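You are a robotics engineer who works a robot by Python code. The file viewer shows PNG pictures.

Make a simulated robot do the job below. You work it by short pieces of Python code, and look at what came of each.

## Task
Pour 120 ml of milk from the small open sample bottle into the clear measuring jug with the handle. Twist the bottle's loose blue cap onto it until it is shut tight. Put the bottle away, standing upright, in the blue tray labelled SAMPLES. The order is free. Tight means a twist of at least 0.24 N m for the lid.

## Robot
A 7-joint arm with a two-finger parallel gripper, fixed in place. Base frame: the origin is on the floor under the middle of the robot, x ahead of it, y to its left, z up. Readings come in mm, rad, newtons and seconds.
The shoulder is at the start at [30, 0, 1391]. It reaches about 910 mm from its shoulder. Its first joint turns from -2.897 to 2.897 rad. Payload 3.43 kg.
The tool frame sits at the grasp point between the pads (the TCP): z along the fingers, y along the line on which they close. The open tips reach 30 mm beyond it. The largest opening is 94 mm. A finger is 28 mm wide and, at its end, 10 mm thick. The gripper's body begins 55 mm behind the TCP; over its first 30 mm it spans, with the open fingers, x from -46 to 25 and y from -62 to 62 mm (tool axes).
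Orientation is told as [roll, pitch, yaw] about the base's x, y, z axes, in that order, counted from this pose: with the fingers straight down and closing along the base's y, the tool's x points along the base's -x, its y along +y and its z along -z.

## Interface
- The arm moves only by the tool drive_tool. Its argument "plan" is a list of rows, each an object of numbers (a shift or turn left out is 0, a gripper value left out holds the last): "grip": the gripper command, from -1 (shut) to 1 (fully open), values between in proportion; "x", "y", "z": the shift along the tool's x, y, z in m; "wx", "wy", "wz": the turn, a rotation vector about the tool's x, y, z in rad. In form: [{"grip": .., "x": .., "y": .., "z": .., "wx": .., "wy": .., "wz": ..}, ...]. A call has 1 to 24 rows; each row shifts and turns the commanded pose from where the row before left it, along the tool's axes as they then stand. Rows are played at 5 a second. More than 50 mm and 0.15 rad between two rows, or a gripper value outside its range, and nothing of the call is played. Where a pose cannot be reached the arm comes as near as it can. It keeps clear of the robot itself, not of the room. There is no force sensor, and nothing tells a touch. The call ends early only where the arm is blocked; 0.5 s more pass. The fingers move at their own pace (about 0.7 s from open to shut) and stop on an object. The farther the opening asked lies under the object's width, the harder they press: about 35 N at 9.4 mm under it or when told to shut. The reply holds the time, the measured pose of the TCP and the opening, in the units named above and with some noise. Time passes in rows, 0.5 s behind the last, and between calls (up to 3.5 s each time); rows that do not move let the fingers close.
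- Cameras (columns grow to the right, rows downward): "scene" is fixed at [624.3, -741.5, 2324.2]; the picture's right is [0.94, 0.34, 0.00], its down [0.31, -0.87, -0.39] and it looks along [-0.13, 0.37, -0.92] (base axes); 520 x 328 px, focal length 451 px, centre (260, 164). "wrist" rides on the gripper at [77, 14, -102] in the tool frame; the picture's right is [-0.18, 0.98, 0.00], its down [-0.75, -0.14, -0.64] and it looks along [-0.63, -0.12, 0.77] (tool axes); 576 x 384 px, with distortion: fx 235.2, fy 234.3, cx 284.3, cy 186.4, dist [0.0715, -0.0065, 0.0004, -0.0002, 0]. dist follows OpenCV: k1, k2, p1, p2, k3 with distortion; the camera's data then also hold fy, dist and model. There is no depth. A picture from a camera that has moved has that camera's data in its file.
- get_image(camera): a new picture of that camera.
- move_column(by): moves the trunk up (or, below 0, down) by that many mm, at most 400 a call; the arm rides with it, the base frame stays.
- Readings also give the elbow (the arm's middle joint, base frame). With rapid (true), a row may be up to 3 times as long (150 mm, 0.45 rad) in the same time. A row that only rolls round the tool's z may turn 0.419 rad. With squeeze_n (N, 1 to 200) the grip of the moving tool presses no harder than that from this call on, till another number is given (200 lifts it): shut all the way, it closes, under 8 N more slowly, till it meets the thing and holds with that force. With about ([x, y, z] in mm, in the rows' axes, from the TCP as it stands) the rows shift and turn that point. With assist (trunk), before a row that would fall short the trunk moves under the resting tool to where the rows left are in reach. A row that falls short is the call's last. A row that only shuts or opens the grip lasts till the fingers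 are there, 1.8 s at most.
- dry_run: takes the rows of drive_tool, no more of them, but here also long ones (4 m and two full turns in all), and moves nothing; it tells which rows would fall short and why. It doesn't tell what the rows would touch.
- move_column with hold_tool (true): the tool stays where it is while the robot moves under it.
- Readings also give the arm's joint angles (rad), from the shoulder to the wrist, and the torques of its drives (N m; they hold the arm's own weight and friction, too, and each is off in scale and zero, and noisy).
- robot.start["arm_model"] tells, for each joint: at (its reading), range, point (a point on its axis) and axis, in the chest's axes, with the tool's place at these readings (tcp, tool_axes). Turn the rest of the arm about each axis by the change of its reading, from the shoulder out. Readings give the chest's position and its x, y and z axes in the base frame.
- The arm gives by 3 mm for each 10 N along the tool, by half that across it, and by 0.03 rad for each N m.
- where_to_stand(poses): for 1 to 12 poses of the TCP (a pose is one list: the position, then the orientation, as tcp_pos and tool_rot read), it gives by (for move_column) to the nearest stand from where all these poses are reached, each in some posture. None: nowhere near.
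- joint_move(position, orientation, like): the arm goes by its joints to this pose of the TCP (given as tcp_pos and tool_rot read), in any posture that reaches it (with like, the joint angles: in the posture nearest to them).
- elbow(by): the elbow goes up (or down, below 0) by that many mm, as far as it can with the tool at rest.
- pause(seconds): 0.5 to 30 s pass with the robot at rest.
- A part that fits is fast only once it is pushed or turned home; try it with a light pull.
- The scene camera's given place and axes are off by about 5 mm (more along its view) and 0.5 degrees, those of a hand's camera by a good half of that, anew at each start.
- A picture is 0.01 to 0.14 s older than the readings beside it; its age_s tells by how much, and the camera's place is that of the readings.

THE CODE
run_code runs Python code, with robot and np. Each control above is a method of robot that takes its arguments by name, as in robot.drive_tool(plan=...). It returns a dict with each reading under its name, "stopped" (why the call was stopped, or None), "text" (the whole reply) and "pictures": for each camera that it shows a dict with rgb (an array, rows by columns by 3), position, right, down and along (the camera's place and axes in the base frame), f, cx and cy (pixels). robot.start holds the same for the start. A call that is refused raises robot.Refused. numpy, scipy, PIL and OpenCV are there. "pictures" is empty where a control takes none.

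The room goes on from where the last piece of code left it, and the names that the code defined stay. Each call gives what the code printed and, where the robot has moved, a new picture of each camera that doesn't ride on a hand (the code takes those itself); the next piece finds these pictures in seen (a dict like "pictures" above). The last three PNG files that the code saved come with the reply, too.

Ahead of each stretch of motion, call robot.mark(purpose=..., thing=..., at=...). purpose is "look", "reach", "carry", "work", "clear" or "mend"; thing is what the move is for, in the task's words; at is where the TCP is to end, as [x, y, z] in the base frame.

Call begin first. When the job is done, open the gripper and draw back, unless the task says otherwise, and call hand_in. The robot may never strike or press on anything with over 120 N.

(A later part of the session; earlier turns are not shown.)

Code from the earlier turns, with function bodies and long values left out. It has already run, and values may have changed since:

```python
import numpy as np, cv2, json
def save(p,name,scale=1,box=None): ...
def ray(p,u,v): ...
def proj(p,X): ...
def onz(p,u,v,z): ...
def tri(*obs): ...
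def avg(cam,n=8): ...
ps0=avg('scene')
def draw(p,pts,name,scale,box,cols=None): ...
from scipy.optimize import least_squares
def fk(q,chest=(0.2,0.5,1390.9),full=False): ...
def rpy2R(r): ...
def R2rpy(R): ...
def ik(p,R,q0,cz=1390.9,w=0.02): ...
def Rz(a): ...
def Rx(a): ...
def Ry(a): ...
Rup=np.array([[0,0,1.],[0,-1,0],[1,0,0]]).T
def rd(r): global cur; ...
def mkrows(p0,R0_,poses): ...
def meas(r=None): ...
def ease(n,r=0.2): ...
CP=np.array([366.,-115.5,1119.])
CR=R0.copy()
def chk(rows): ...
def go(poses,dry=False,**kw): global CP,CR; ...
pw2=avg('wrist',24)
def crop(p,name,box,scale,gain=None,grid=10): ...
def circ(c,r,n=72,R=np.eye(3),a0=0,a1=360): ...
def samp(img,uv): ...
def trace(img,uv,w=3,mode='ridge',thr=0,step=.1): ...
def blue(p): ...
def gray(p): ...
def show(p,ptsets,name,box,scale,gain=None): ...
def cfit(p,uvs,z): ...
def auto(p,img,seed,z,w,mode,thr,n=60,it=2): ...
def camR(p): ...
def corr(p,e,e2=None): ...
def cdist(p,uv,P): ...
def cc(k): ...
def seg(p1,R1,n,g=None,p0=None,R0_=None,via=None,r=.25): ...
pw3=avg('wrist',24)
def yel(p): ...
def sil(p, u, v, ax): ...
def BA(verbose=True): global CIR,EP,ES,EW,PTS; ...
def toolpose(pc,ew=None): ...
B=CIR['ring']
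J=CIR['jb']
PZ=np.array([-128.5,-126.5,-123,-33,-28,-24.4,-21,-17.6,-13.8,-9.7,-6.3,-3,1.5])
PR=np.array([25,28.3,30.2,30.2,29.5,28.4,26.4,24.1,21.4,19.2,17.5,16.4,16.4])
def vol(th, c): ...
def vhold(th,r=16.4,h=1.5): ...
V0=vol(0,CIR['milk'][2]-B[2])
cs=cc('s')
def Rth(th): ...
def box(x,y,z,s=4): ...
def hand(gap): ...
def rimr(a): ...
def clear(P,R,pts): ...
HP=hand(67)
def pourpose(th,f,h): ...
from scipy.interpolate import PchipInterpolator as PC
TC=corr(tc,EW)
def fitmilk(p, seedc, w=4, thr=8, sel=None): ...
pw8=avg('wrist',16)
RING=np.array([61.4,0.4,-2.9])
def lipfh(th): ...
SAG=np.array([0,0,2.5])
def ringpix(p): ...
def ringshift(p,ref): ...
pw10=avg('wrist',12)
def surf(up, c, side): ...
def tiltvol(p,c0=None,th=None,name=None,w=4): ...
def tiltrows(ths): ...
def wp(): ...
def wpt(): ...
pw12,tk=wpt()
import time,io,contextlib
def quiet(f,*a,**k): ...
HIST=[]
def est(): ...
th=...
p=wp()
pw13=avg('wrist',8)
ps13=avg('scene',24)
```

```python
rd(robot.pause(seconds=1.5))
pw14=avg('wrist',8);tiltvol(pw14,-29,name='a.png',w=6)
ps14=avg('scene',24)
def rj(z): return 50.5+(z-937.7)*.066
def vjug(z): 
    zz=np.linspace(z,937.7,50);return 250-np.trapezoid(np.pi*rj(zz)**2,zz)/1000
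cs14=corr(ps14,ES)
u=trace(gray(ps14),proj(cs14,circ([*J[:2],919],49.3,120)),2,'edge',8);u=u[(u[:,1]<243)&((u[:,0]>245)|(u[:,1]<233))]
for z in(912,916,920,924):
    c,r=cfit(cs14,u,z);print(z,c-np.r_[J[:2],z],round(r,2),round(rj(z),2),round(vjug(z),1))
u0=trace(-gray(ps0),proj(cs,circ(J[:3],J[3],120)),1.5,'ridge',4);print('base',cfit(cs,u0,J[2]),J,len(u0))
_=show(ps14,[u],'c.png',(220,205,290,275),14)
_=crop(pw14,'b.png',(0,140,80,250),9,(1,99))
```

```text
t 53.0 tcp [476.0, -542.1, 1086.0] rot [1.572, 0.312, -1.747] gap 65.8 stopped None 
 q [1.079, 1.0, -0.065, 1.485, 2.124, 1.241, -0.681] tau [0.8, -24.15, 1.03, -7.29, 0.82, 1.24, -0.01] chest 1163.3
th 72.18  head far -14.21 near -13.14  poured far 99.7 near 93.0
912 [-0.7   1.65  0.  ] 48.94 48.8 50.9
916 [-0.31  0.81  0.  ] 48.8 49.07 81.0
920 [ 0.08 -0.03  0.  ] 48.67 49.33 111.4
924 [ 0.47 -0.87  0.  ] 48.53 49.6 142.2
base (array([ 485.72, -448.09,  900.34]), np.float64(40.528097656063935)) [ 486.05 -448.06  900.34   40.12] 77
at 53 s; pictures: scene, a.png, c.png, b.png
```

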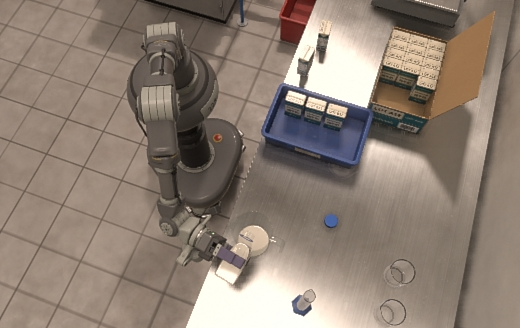

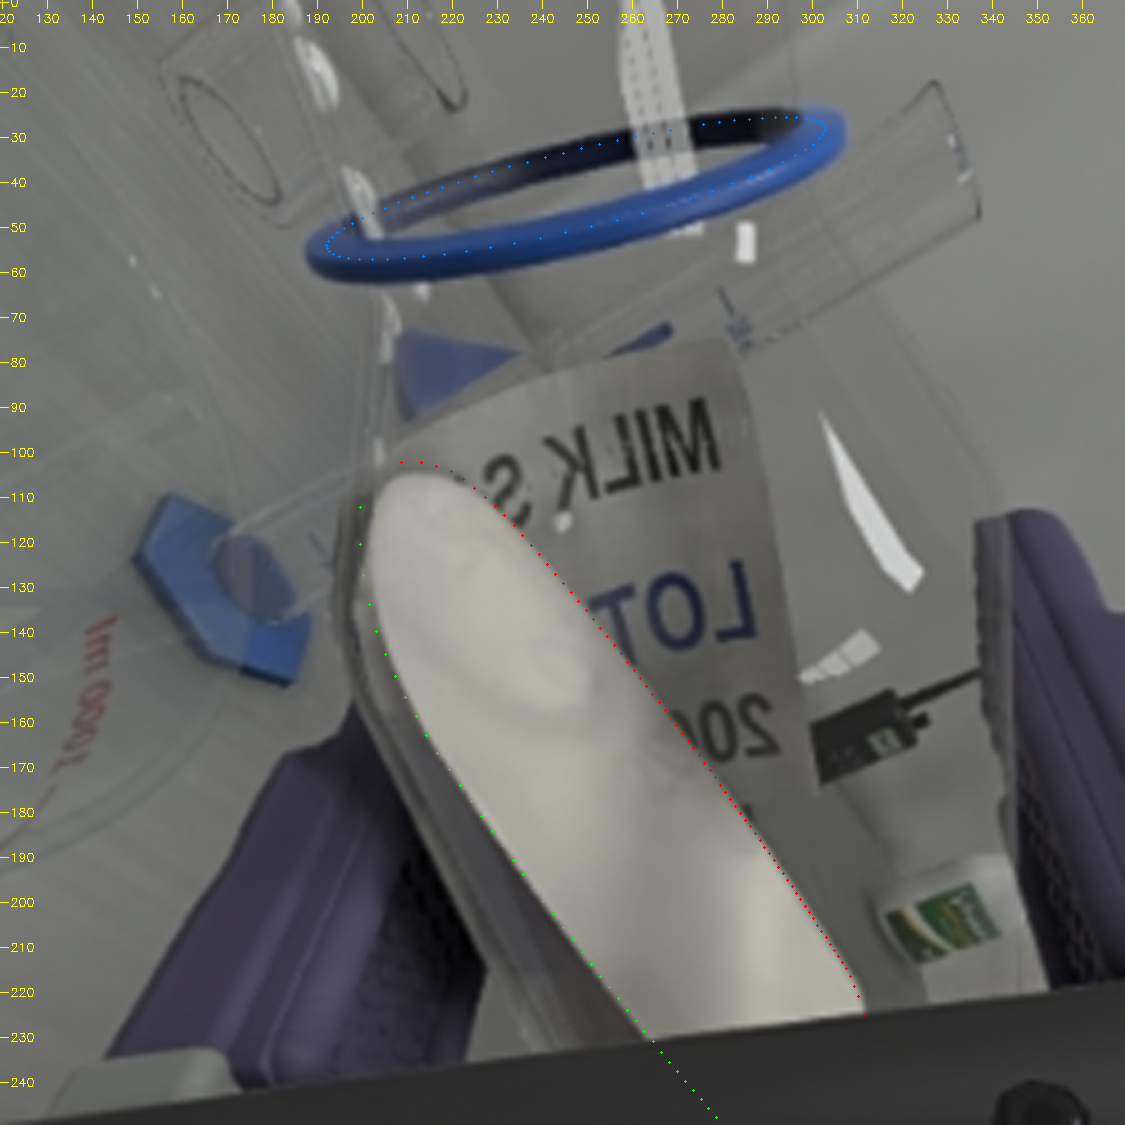

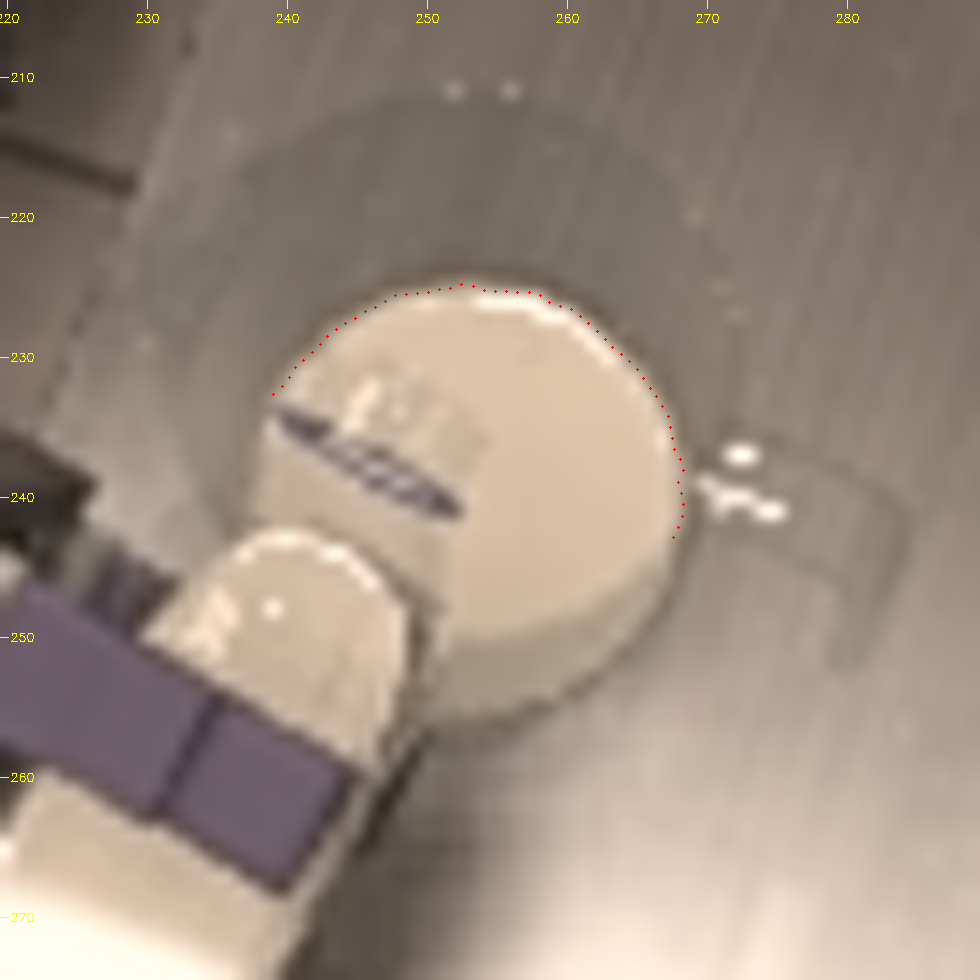

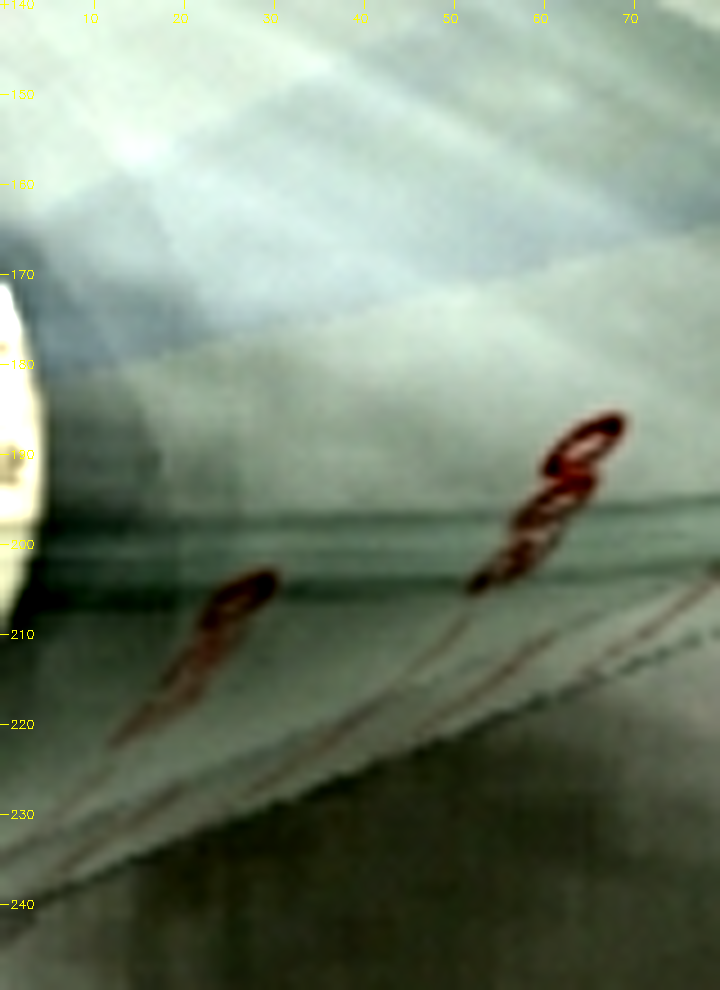

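```python
def surfp(up,c,dr,ring):
    h=np.arange(-128,1.5,.2);r=np.interp(h,PZ,PR)+dr;ax=np.array([1.,0,0])
    ct=up@ax;e1=up-ct*ax;st=np.linalg.norm(e1);e1/=st;e2=np.cross(ax,e1)
    a=(c-h*ct)/st;ok=abs(a)<r;M=ring+np.outer(h[ok],ax)+np.outer(a[ok],e1);W=np.outer(np.sqrt(r[ok]**2-a[ok]**2),e2)
    return np.vstack([M+W,(M-W)[::-1]])
def outline(p,c):
    up=toolpose(corr(p,EW))[1][2];S=surfp(up,c,-.3,RING);uv=proj(TC,S)
    uv=uv[::6];e=trace(gray(p),uv,3.5,'edge',5);return up,e[(e[:,1]<214)]
for nm,p,c0 in(('62',pw10,-24.3),('72',pw14,-29.0)):
    up,e=outline(p,c0);th=np.degrees(np.arccos(up[0]))
    for mode in(0,1):
        f=lambda x:cdist(TC,e,surfp(up,x[0],x[1]*mode,RING))
        s=least_squares(f,[c0,0],loss='soft_l1',f_scale=.4,diff_step=None,x_scale=1)
        print(nm,mode,s.x,np.median(abs(s.fun)).round(2),round(V0-vol(th,s.x[0]),1))
    # body only
    eb=e[e[:,1]>150];s=least_squares(lambda x:cdist(TC,eb,surfp(up,x[0],x[1],RING)),[c0,0],loss='soft_l1',f_scale=.4);print(' body',s.x,np.median(abs(s.fun)).round(2),round(V0-vol(th,s.x[0]),1))
    _=show(p,[e,proj(TC,surfp(up,s.x[0],s.x[1],RING))[::8]],nm+'.png',(185,70,365,240),6)
c14=corr(pw14,EW)
for z in(912,916,920,924): 
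    uv=proj(c14,circ([*J[:2],z],rj(z),720));print(z,round(vjug(z)),uv[uv[:,0].argmax()])
print(proj(c14,[PTS[k] for k in('250a','250b','375a','375b','500a','500b')]))
```

```text
62 0 [-24.23   0.  ] 0.35 -2.1
62 1 [-24.23   0.02] 0.33 -2.1
 body [-24.08   0.4 ] 0.19 -3.0
72 0 [-29.18   0.  ] 0.27 98.5
72 1 [-29.04  -0.64] 0.21 97.7
 body [-28.97  -0.51] 0.11 97.2
912 51 [  0.3  194.99]
916 81 [  4.81 192.79]
920 111 [  9.35 190.57]
924 142 [ 13.92 188.96]
[[-18.84 249.81]
 [ 14.35 225.65]
 [  2.37 241.88]
 [ 22.32 227.96]
 [ 23.12 233.99]
 [ 54.31 210.33]]
at 53 s; pictures: 62.png, 72.png
```

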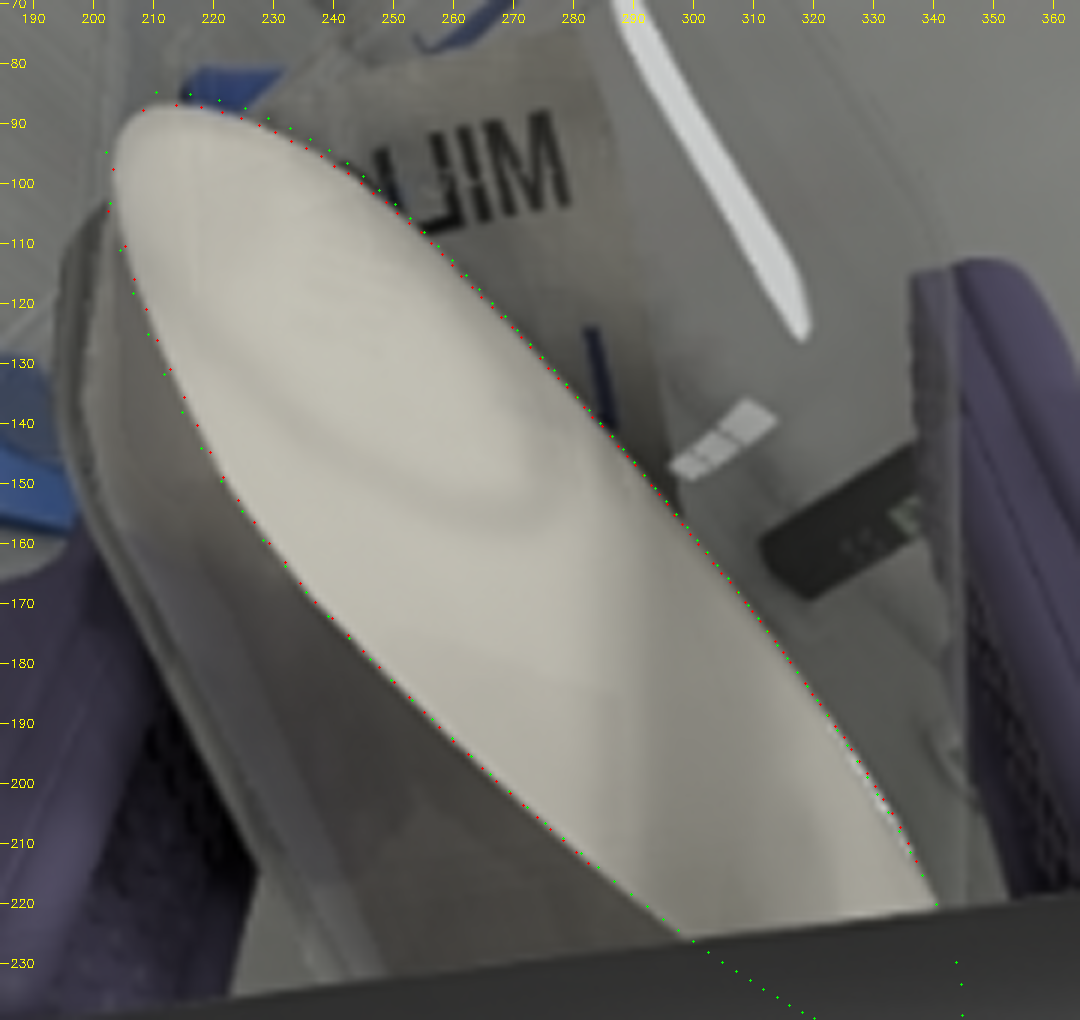

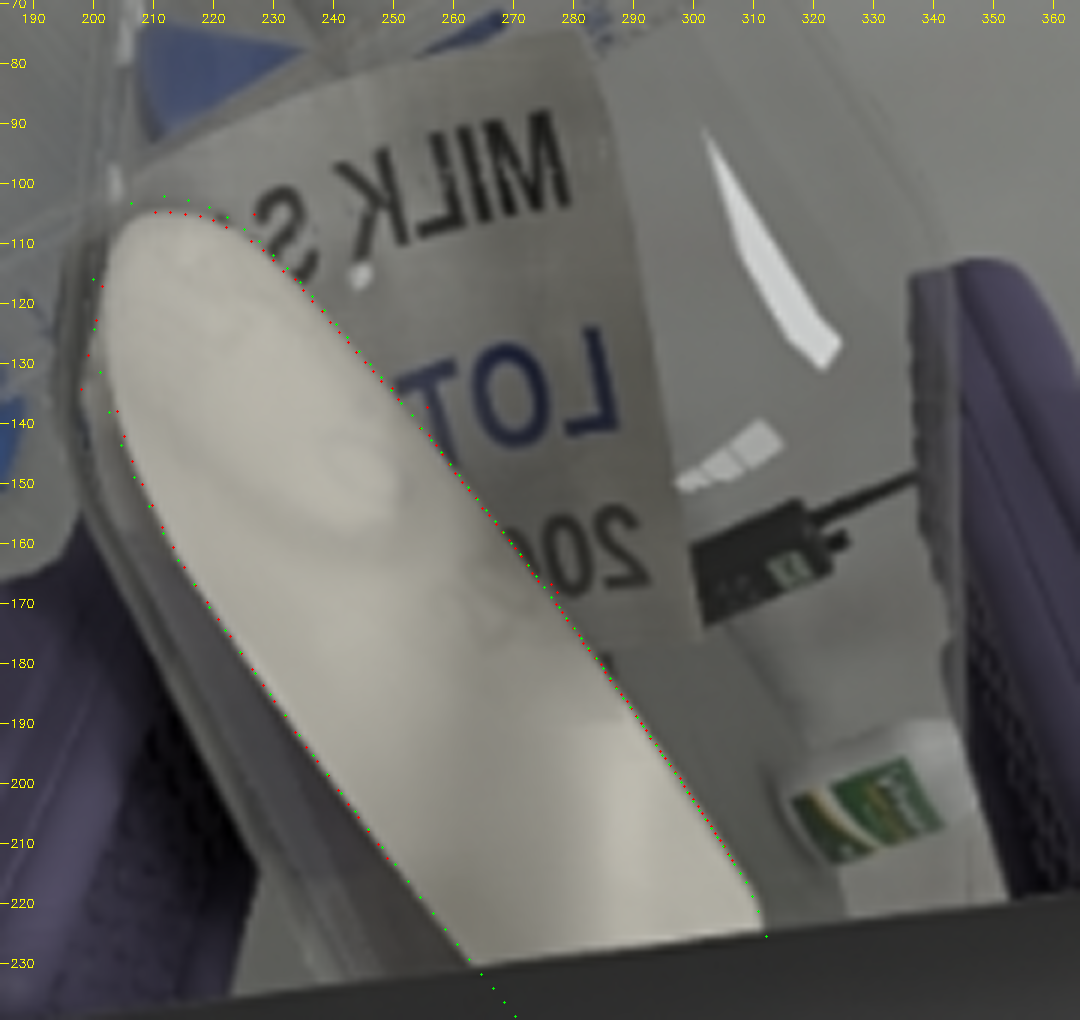

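```python
quiet(go,tiltrows([73.2,75.5,78.3,81,83.5,85.7,87.4,88.5,89]))
th=89.
for i in range(12):
    v,h,d=est()
    q=.3*max(h-16*np.cos(np.radians(th)),0)**2
    if v+q*.75>=124.3 or not(-1<d<4.5): break
    if q<2.2: th=min(th+.6,90.3)
    quiet(go,tiltrows([th]))
quiet(go,tiltrows([th-3,th-8,th-12.5,th-15.5,72]))
print(cur['t'])
```

```text
t 55.1 th 88.69 head 6.09 diff 2.99 poured 107.7
t 55.7 th 88.67 head 5.39 diff 2.66 poured 112.3
t 56.3 th 88.67 head 4.85 diff 3.08 poured 116.0
t 56.9 th 88.67 head 4.43 diff 2.51 poured 118.9
t 57.5 th 88.67 head 4.35 diff 2.21 poured 119.4
t 58.2 th 88.67 head 4.01 diff 2.74 poured 121.7
60.0
at 60 s; pictures: scene
```

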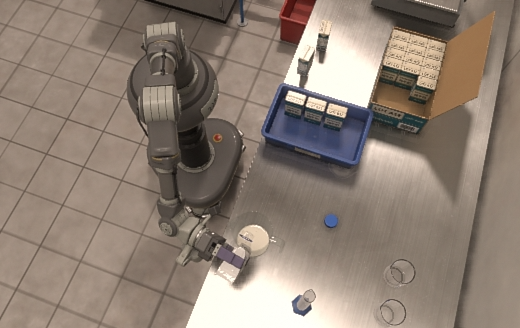

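```python
pw15=avg('wrist',8);tiltvol(pw15,-32.4,name='a.png',w=5)
ps15=avg('scene',16);_=crop(ps15,'c.png',(190,190,300,300),9)
_=crop(pw15,'b.png',(0,140,80,250),9,(1,99))
```

```text
th 72.41  head far -17.45 near -15.89  poured far 121.0 near 111.8
at 60 s; pictures: a.png, c.png, b.png
```

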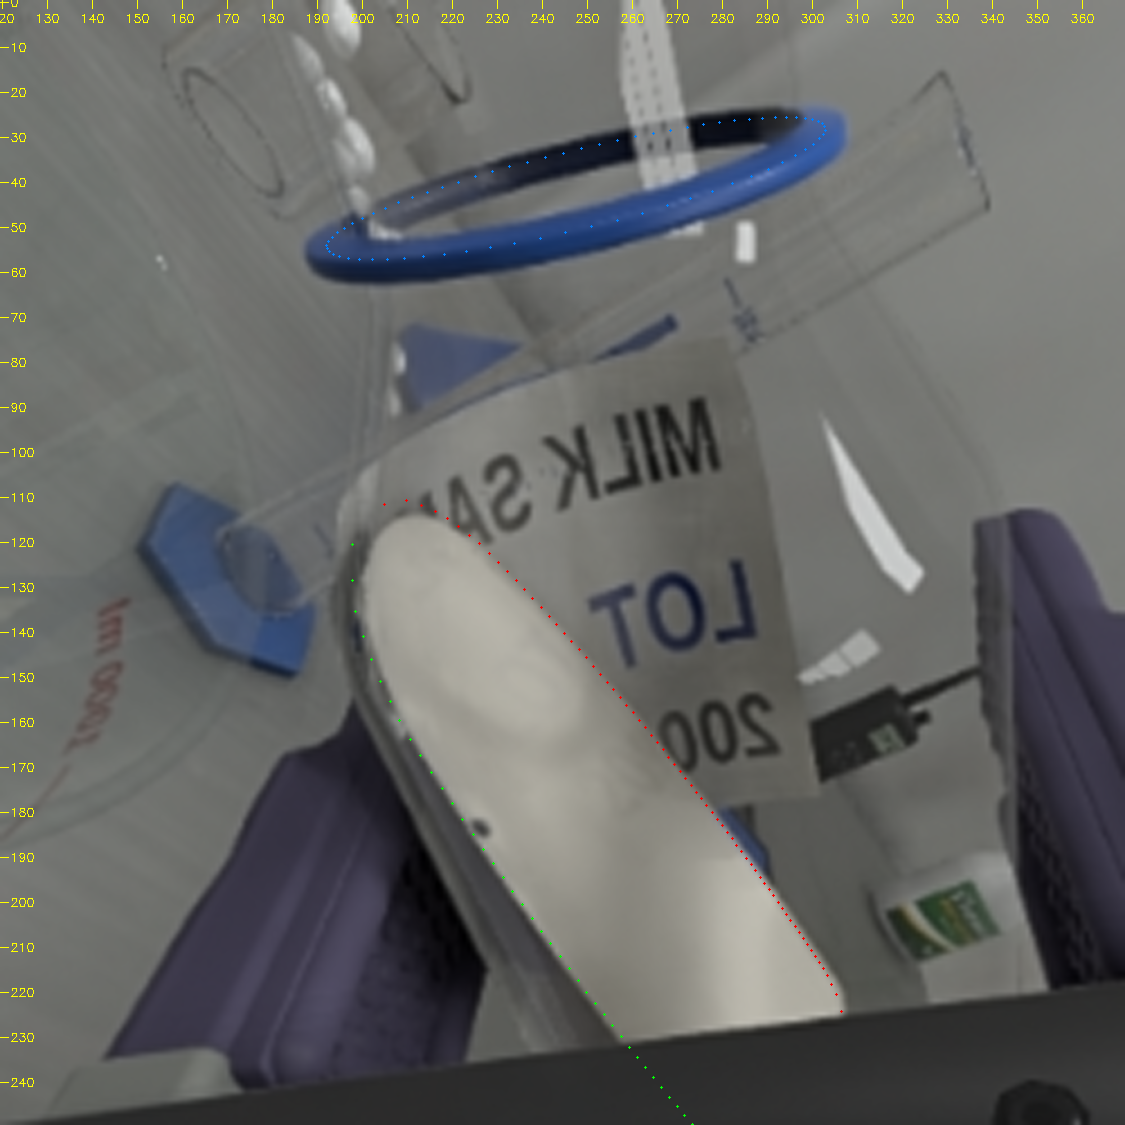

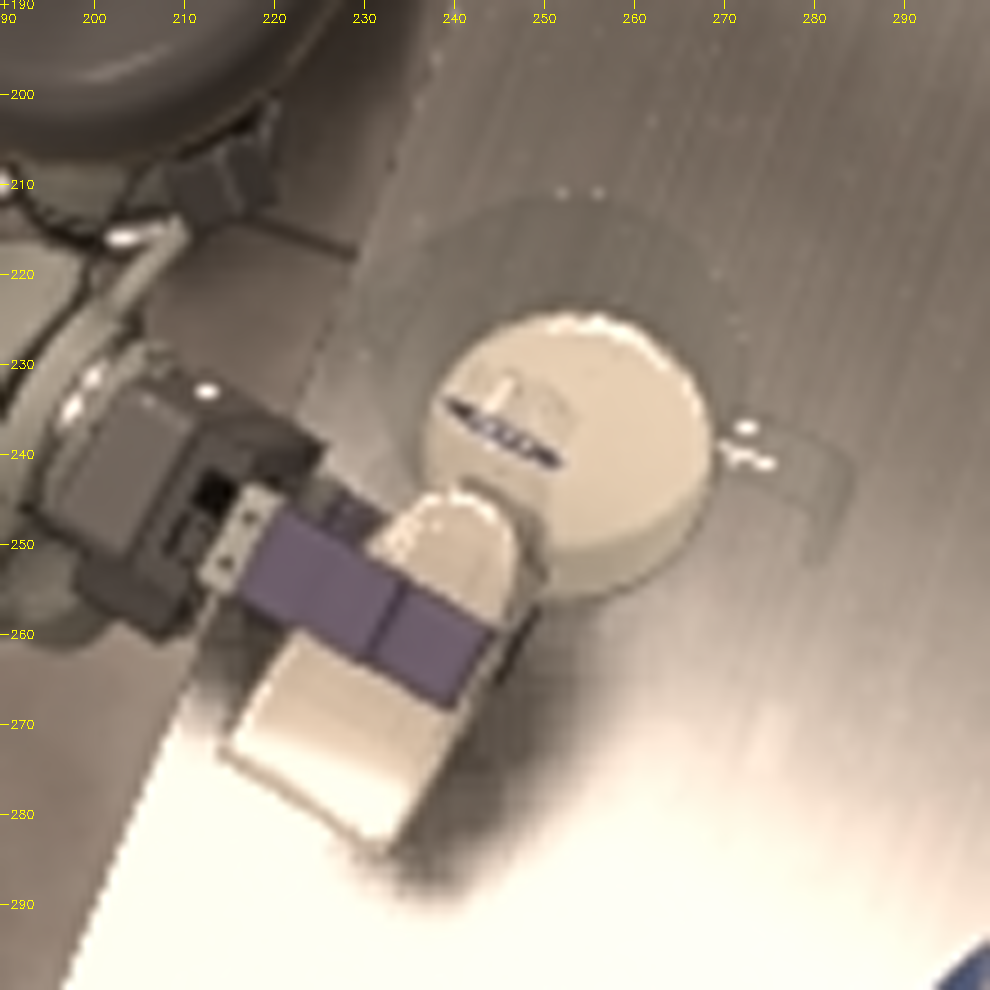

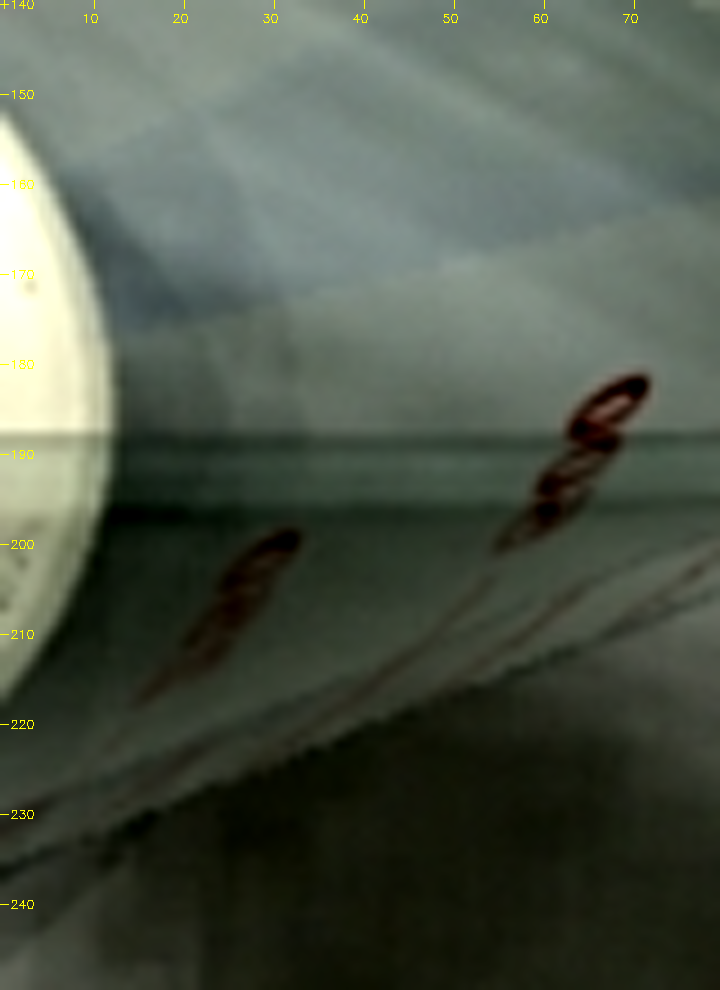

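```python
bot=np.vstack([circ(RING+[h,0,0],np.interp(h,PZ,PR)+2.5 if h<-2 else 21,36,R=Ry(90)) for h in np.linspace(-132,18,44)])
B3=np.array([434.,-255.]);YAW3=-5
RG3=Rz(YAW3)@Rup;pG3=np.r_[B3,971.5]+RG3[:,2]*2.9
p0=CP-SAG
kt=[0,4,8,11,14,17,20,24]
kp=np.array([p0,p0+[-3,-6,22],[467,-530,1140],[458,-470,1148],[448,-385,1146],[440,-305,1118],[pG3[0]+.5,-262,1055],[*pG3[:2],981]])
kth=[72,54,22,5,0,0,0,0];kyaw=[-10,-10,-10,-9,-8,-6.5,-5.3,-5]
fp=PC(kt,kp);ft=PC(kt,kth);fy=PC(kt,kyaw)
poses=[]
for i in range(1,25):
    s=i
    P=fp(s);th=float(ft(s))
    if i==23: P=np.r_[pG3[:2],992]
    if i==22: P=np.r_[pG3[:2]+[0,-.5],1010]
    if i==21: P=np.r_[pG3[:2]+[0,-2.5],1032]
    R=Rz(float(fy(s)))@Rx(-th)@Rup
    poses.append((P+np.array([0,0,2.5*(1-i/24)]),R,-1));print(i,round(th),P.round(),clear(P,R,HP),clear(P,R,bot))
go(poses,dry=True)
```

```text
1 69 [ 474. -547. 1087.] (np.float64(9.1), np.float64(105.2)) (np.float64(20.8), np.float64(135.0))
2 65 [ 474. -548. 1093.] (np.float64(11.9), np.float64(105.2)) (np.float64(27.7), np.float64(136.8))
3 60 [ 473. -549. 1099.] (np.float64(15.5), np.float64(105.7)) (np.float64(34.5), np.float64(139.1))
4 54 [ 472. -549. 1105.] (np.float64(22.6), np.float64(106.9)) (np.float64(40.5), np.float64(141.4))
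5 47 [ 471. -548. 1114.] (np.float64(28.6), np.float64(110.0)) (np.float64(45.3), np.float64(145.3))
6 38 [ 470. -544. 1124.] (np.float64(30.8), np.float64(115.8)) (np.float64(45.4), np.float64(151.5))
7 30 [ 469. -537. 1134.] (np.float64(28.2), np.float64(123.4)) (np.float64(38.6), np.float64(158.5))
8 22 [ 467. -530. 1140.] (np.float64(30.7), np.float64(130.1)) (np.float64(30.6), np.float64(164.1))
9 15 [ 465. -516. 1144.] (np.float64(37.2), np.float64(135.8)) (np.float64(23.1), np.float64(168.3))
10 9 [ 461. -494. 1147.] (np.float64(32.2), np.float64(141.9)) (np.float64(28.3), np.float64(172.5))
11 5 [ 458. -470. 1148.] (np.float64(39.2), np.float64(145.8)) (np.float64(31.4), np.float64(175.0))
12 3 [ 455. -444. 1148.] (np.float64(46.7), np.float64(147.5)) (np.float64(30.8), np.float64(175.7))
13 1 [ 451. -414. 1147.] (np.float64(54.3), np.float64(148.5)) (np.float64(30.2), np.float64(175.8))
14 0 [ 448. -385. 1146.] (np.float64(62.4), np.float64(148.4)) (np.float64(29.4), np.float64(175.1))
15 0 [ 445. -356. 1141.] (np.float64(66.5), np.float64(143.9)) (np.float64(28.6), np.float64(170.2))
16 0 [ 442. -328. 1131.] (np.float64(71.7), np.float64(134.1)) (np.float64(43.2), np.float64(159.8))
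17 0 [ 440. -305. 1118.] (np.float64(67.4), np.float64(122.0)) (np.float64(60.1), np.float64(147.1))
18 0 [ 439. -286. 1100.] (np.float64(66.7), np.float64(105.1)) (np.float64(77.1), np.float64(129.4))
19 0 [ 438. -270. 1077.] (np.float64(71.1), np.float64(83.4)) (np.float64(92.5), np.float64(106.3))
20 0 [ 437. -262. 1055.] (np.float64(77.4), np.float64(63.1)) (np.float64(100.6), np.float64(84.1))
21 0 [ 437. -258. 1032.] (np.float64(81.7), np.float64(44.0)) (np.float64(104.9), np.float64(61.1))
22 0 [ 437. -256. 1010.] (np.float64(84.9), np.float64(30.7)) (np.float64(107.1), np.float64(39.1))
23 0 [ 437. -255.  992.] (np.float64(86.5), np.float64(28.4)) (np.float64(108.7), np.float64(21.1))
24 0 [ 437. -255.  981.] (np.float64(87.2), np.float64(28.4)) (np.float64(109.4), np.float64(10.1))
(np.float64(0.030274297161864805), np.float64(0.15339192087285633))
every row is in reach
at 60 s; pictures: scene
```

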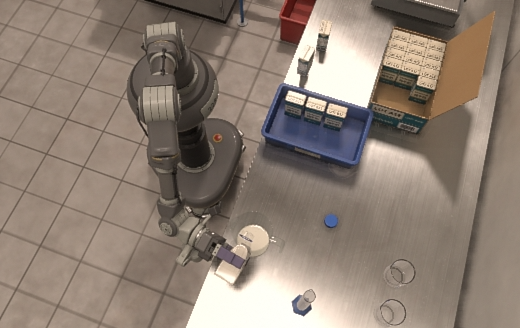

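```python
kth=[72,52.5,23,6,0,0,0,0];ft=PC(kt,kth)
poses=[(P,Rz(float(fy(i+1)))@Rx(-float(ft(i+1)))@Rup,g) for i,(P,R,g) in enumerate(poses)]
print(chk(mkrows(CP,CR,poses)),min(clear(P,R,HP)[0] for P,R,g in poses))
robot.mark(purpose='carry',thing='sample bottle to a free spot for capping',at=pG3.round().tolist())
go(poses)
```

```text
(np.float64(0.030274297161864805), np.float64(0.13802422978027706)) 9.5
t 65.5 tcp [437.9, -254.3, 981.2] rot [2.186, 1.565, -1.043] gap 65.8 stopped None 
 q [1.026, 1.065, 0.162, 2.269, 2.295, 1.59, -0.237] tau [0.33, -18.23, 2.87, -0.39, -0.32, 1.31, 0.08] chest 1169.9
 err [1.  1.  0.2] [-0.29 -0.17 -0.01]
at 66 s; pictures: scene
```

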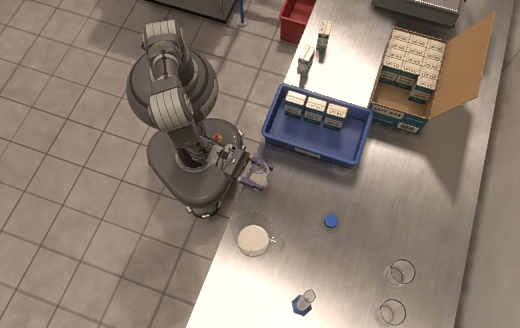

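```python
pw16=avg('wrist',12);save(pw16,'w16.png',2.5)
c16=corr(pw16,EW);tp16,tR16=toolpose(c16);print(tp16,ringshift(pw16,pw8))
ctr=tp16+tR16@(RING+[-96.2,0,0])
uv=trace(gray(pw16),proj(c16,circ(ctr,30.2,160)),5,'edge',6);uv=uv[uv[:,1]<222-(uv[:,0]-300)*.125]
for r_ in(30.2,29.7):
    s=least_squares(lambda x:cdist(c16,uv,circ(tp16+tR16@(RING+[x[0],0,0]),r_,360)),[-96.],loss='soft_l1',f_scale=.3);print(r_,s.x,np.median(abs(s.fun)),V0-vol(0,s.x[0]))
s=least_squares(lambda x:cdist(c16,uv,circ(tp16+tR16@(RING+[x[0],x[2],0]),x[1],360)),[-96.,30,0],loss='soft_l1',f_scale=.3);print(s.x,np.median(abs(s.fun)),V0-vol(0,s.x[0]))
_=show(pw16,[uv,proj(c16,circ(tp16+tR16@(RING+[s.x[0],s.x[2],0]),s.x[1]))],'a.png',(200,130,370,250),7)
```

```text
[ 440.1  -255.71  980.47] ((0.15941790330197136, 0.14667923957660634), 0.5535084024609903)
30.2 [-97.79] 1.0834318568102772 124.63873012443155
29.7 [-97.28] 1.1169957855253976 123.20610104254153
[-96.18  28.82  -0.79] 0.6083047264695455 120.05431706238349
at 66 s; pictures: w16.png, a.png
```

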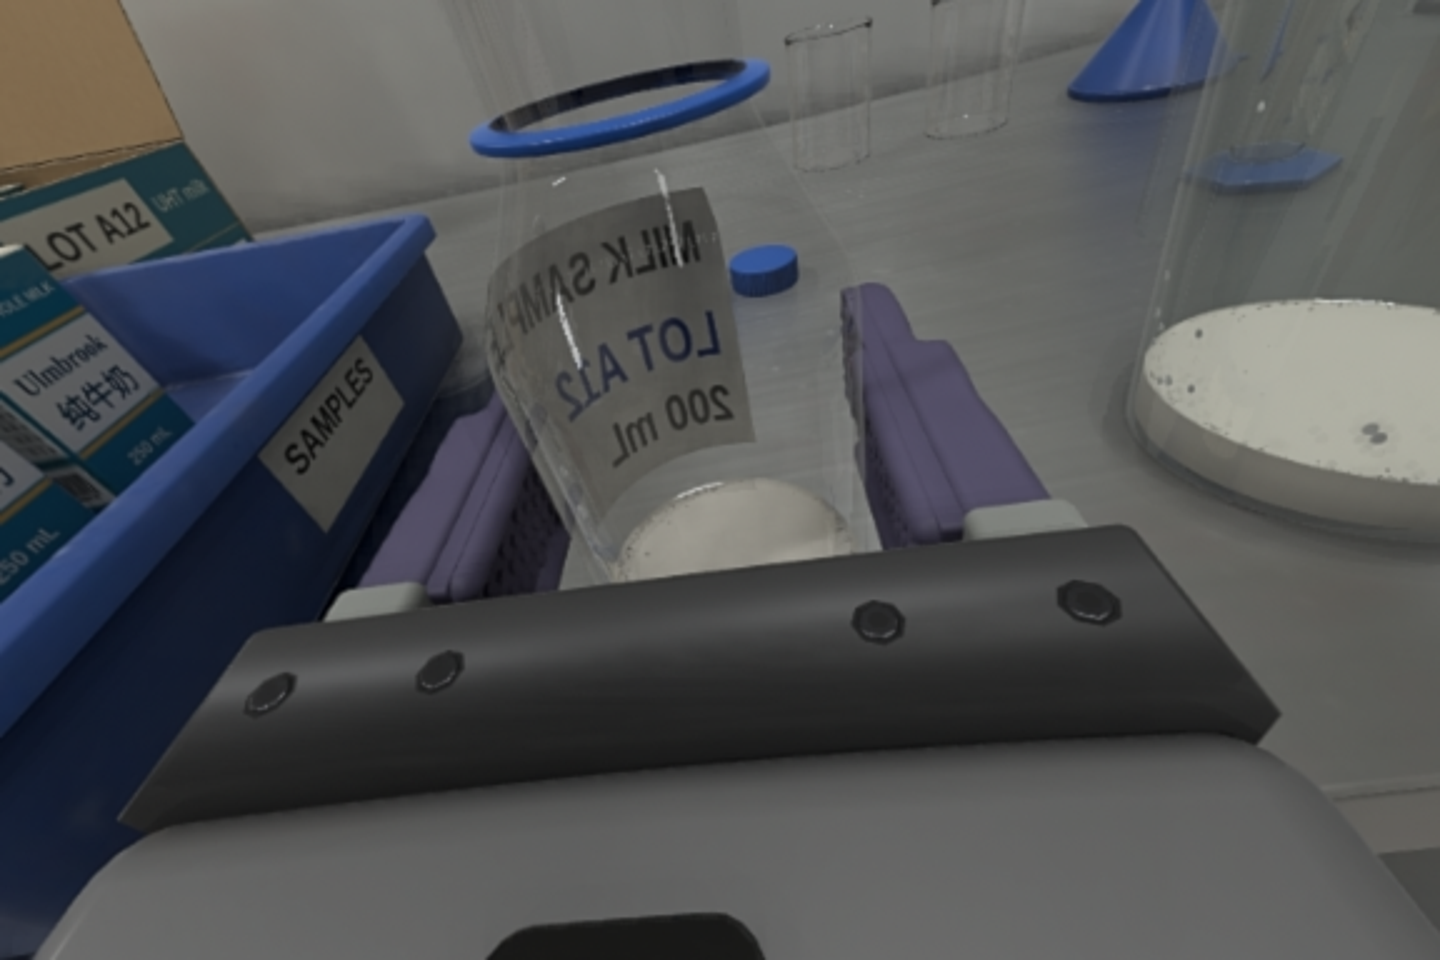

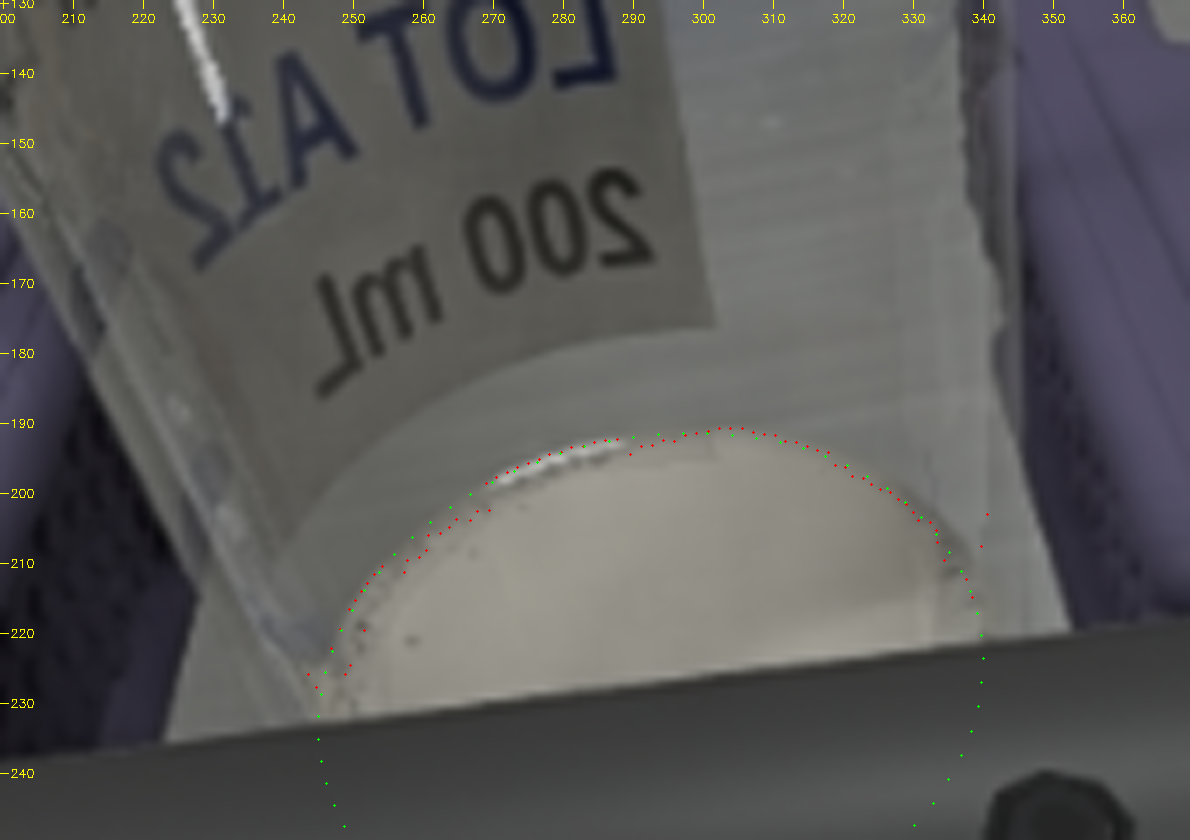

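```python
def enh(p,box,scale,sig=6,k=14):
    g=gray(p);h=(g-cv2.GaussianBlur(g,(0,0),sig))*k+128;q=dict(p);q['rgb']=np.repeat(h[...,None],3,2);return q
c2=cc('w2');c3=cc('w3');c0=cc('w0')
a=show(enh(pw2,0,0),[proj(c2,circ(B[:3]+[0,0,h],17.9,24)) for h in(12,18)],'a.png',(305,35,380,110),12)
a=show(enh(pw3,0,0),[proj(c3,circ(B[:3]+[0,0,h],17.9,24)) for h in(12,18)],'b.png',(220,0,320,50),12)
_=crop(enh(pw2,0,0),'c.png',(305,35,380,110),12)
```

```text
at 66 s; pictures: a.png, b.png, c.png
```

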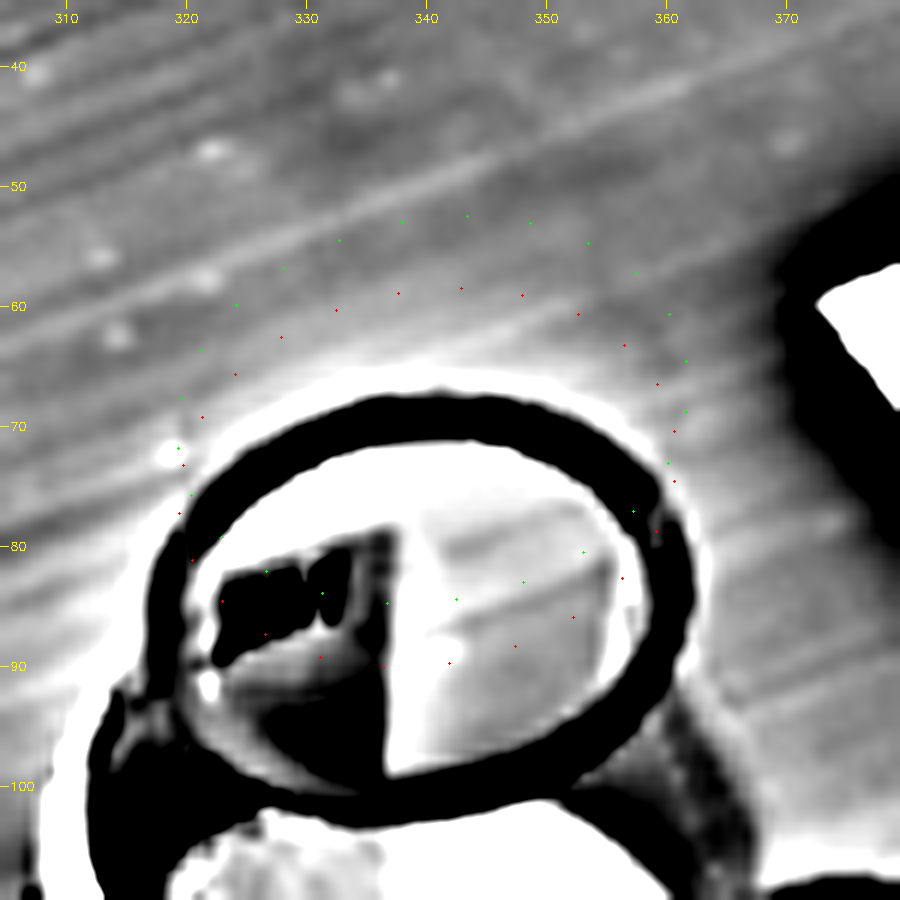

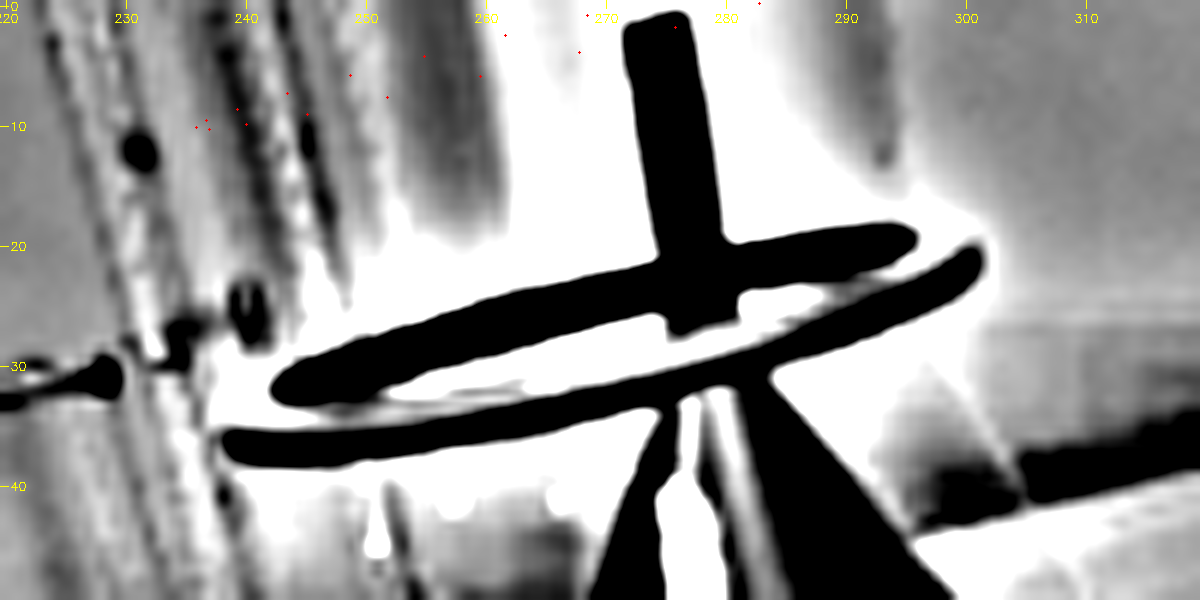

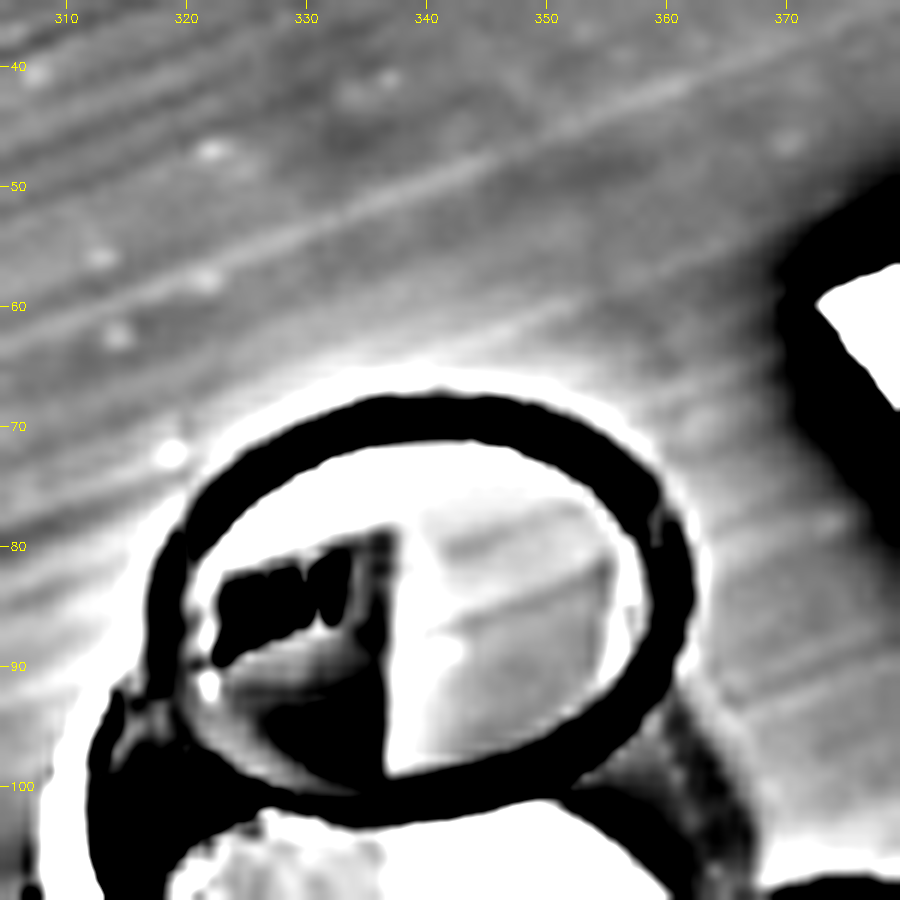

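```python
pD=np.r_[CP[:2],971.5]
go(seg(pD,RG3,4,-1,r=.45)+[(pD,RG3,-1)])
pw17=avg('wrist',8);print(ringshift(pw17,pw8))
robot.mark(purpose='clear',thing='sample bottle',at=[430,-255,1060])
pU=pD+[-8,0,88]
go([(pD,RG3,1)]+seg(pU,RG3,6,1,r=.3))
pw18=avg('wrist',16);save(pw18,'w18.png',2.5)
```

```text
t 66.8 tcp [437.5, -252.8, 972.2] rot [2.023, 1.568, -1.207] gap 65.8 stopped None 
 q [1.023, 1.094, 0.161, 2.253, 2.293, 1.599, -0.248] tau [0.43, -17.8, 2.9, -0.35, -0.37, 0.99, 0.11] chest 1169.9
 err [0.6 2.5 0.7] [-0.15 -0.06 -0.07]
((0.1657174345365604, 0.1676979597202859), 0.5397064190218888)
t 69.4 tcp [428.2, -255.2, 1057.0] rot [1.554, 1.566, -1.678] gap 93.9 stopped None 
 q [1.058, 0.819, 0.18, 2.396, 2.306, 1.517, -0.138] tau [1.24, -16.08, 2.43, -1.71, -0.27, 1.22, 0.16] chest 1169.9
 err [-0.7  0.1 -2.5] [-0.27  0.03 -0.18]
at 69 s; pictures: scene, w18.png
```

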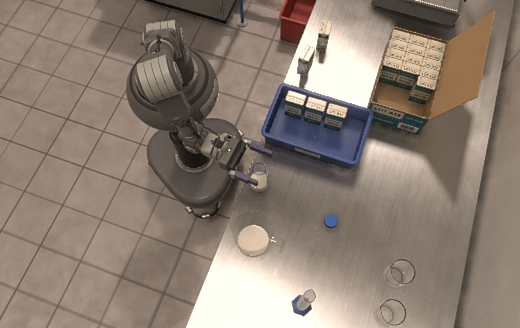

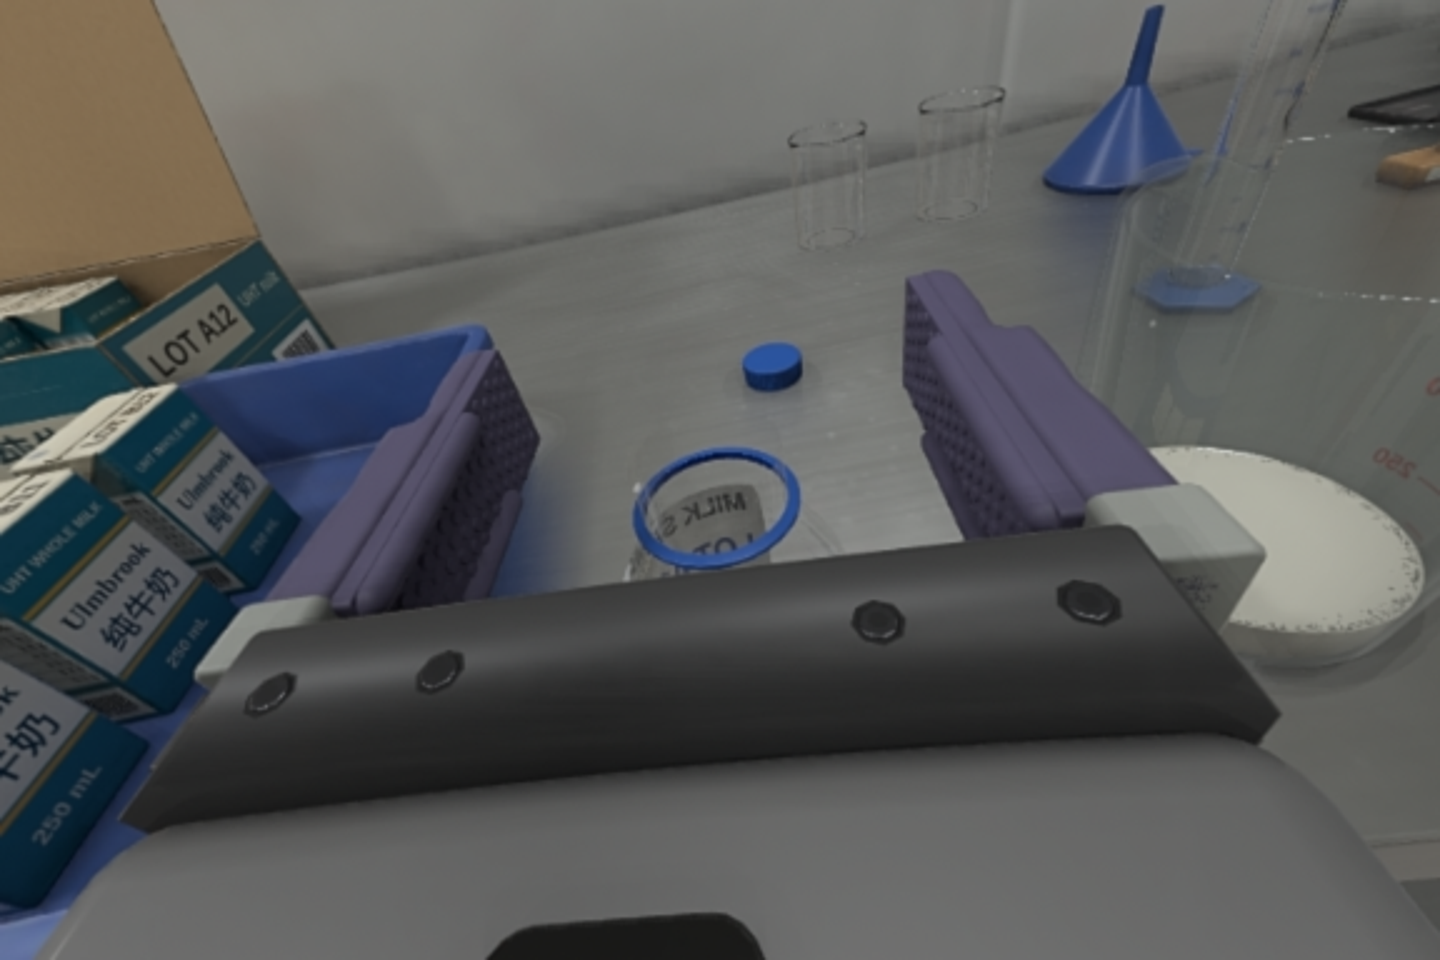

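```python
c18=corr(pw18,EW)
def fitring(pc,p,seed,r=19.16,w=5,thr=25,sel=None):
    c=np.array(seed,float)
    for it in range(3):
        uv=trace(blue(p),proj(pc,circ(c,r,80)),w,'ridge',thr)
        if sel is not None: uv=uv[sel(uv)]
        s=least_squares(lambda x:cdist(pc,uv,circ(x,r,360)),c,loss='soft_l1',f_scale=.4);c=s.x
    return c,uv,np.median(abs(s.fun)).round(2)
R18,uv,e=fitring(c18,pw18,[435,-254.5,1032.6]);print('ring',R18,e)
print('from the grasp',toolpose(corr(pw17,EW))[0]+RG3@RING)
_=show(enh(pw18,0,0,8,8),[proj(c18,circ(R18+[0,0,h],17.9,24)) for h in(12,16)],'a.png',(240,145,340,235),10)
# jug level
uvj=trace(gray(pw18),proj(c18,circ([*J[:2],921],49.4,200)),5,'edge',8);uvj=uvj[(uvj[:,0]>510)|((uvj[:,1]<190)&(uvj[:,0]>472))]
s=least_squares(lambda x:cdist(c18,uvj,circ(x,rj(x[2]),360)),[*J[:2],921],loss='soft_l1',f_scale=.4);print(s.x,np.median(abs(s.fun)),vjug(s.x[2]))
_=show(pw18,[uvj,proj(c18,[PTS[k] for k in('250a','250b','375a','375b')]),proj(c18,circ(J[:3],J[3]))],'b.png',(455,135,576,285),7,(1,99))
_=show(pw18,[proj(c18,circ(CIR['cap'][:3],21,24)),proj(c18,circ([*CIR['cap'][:2],900.3],21,24))],'c.png',(285,125,335,165),18)
```

```text
ring [ 434.46 -255.29 1033.13] 0.11
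from the grasp [ 435.19 -255.14 1031.97]
[ 484.49 -447.86  921.95] 0.10420099922933665 126.36389923478595
at 69 s; pictures: a.png, b.png, c.png
```

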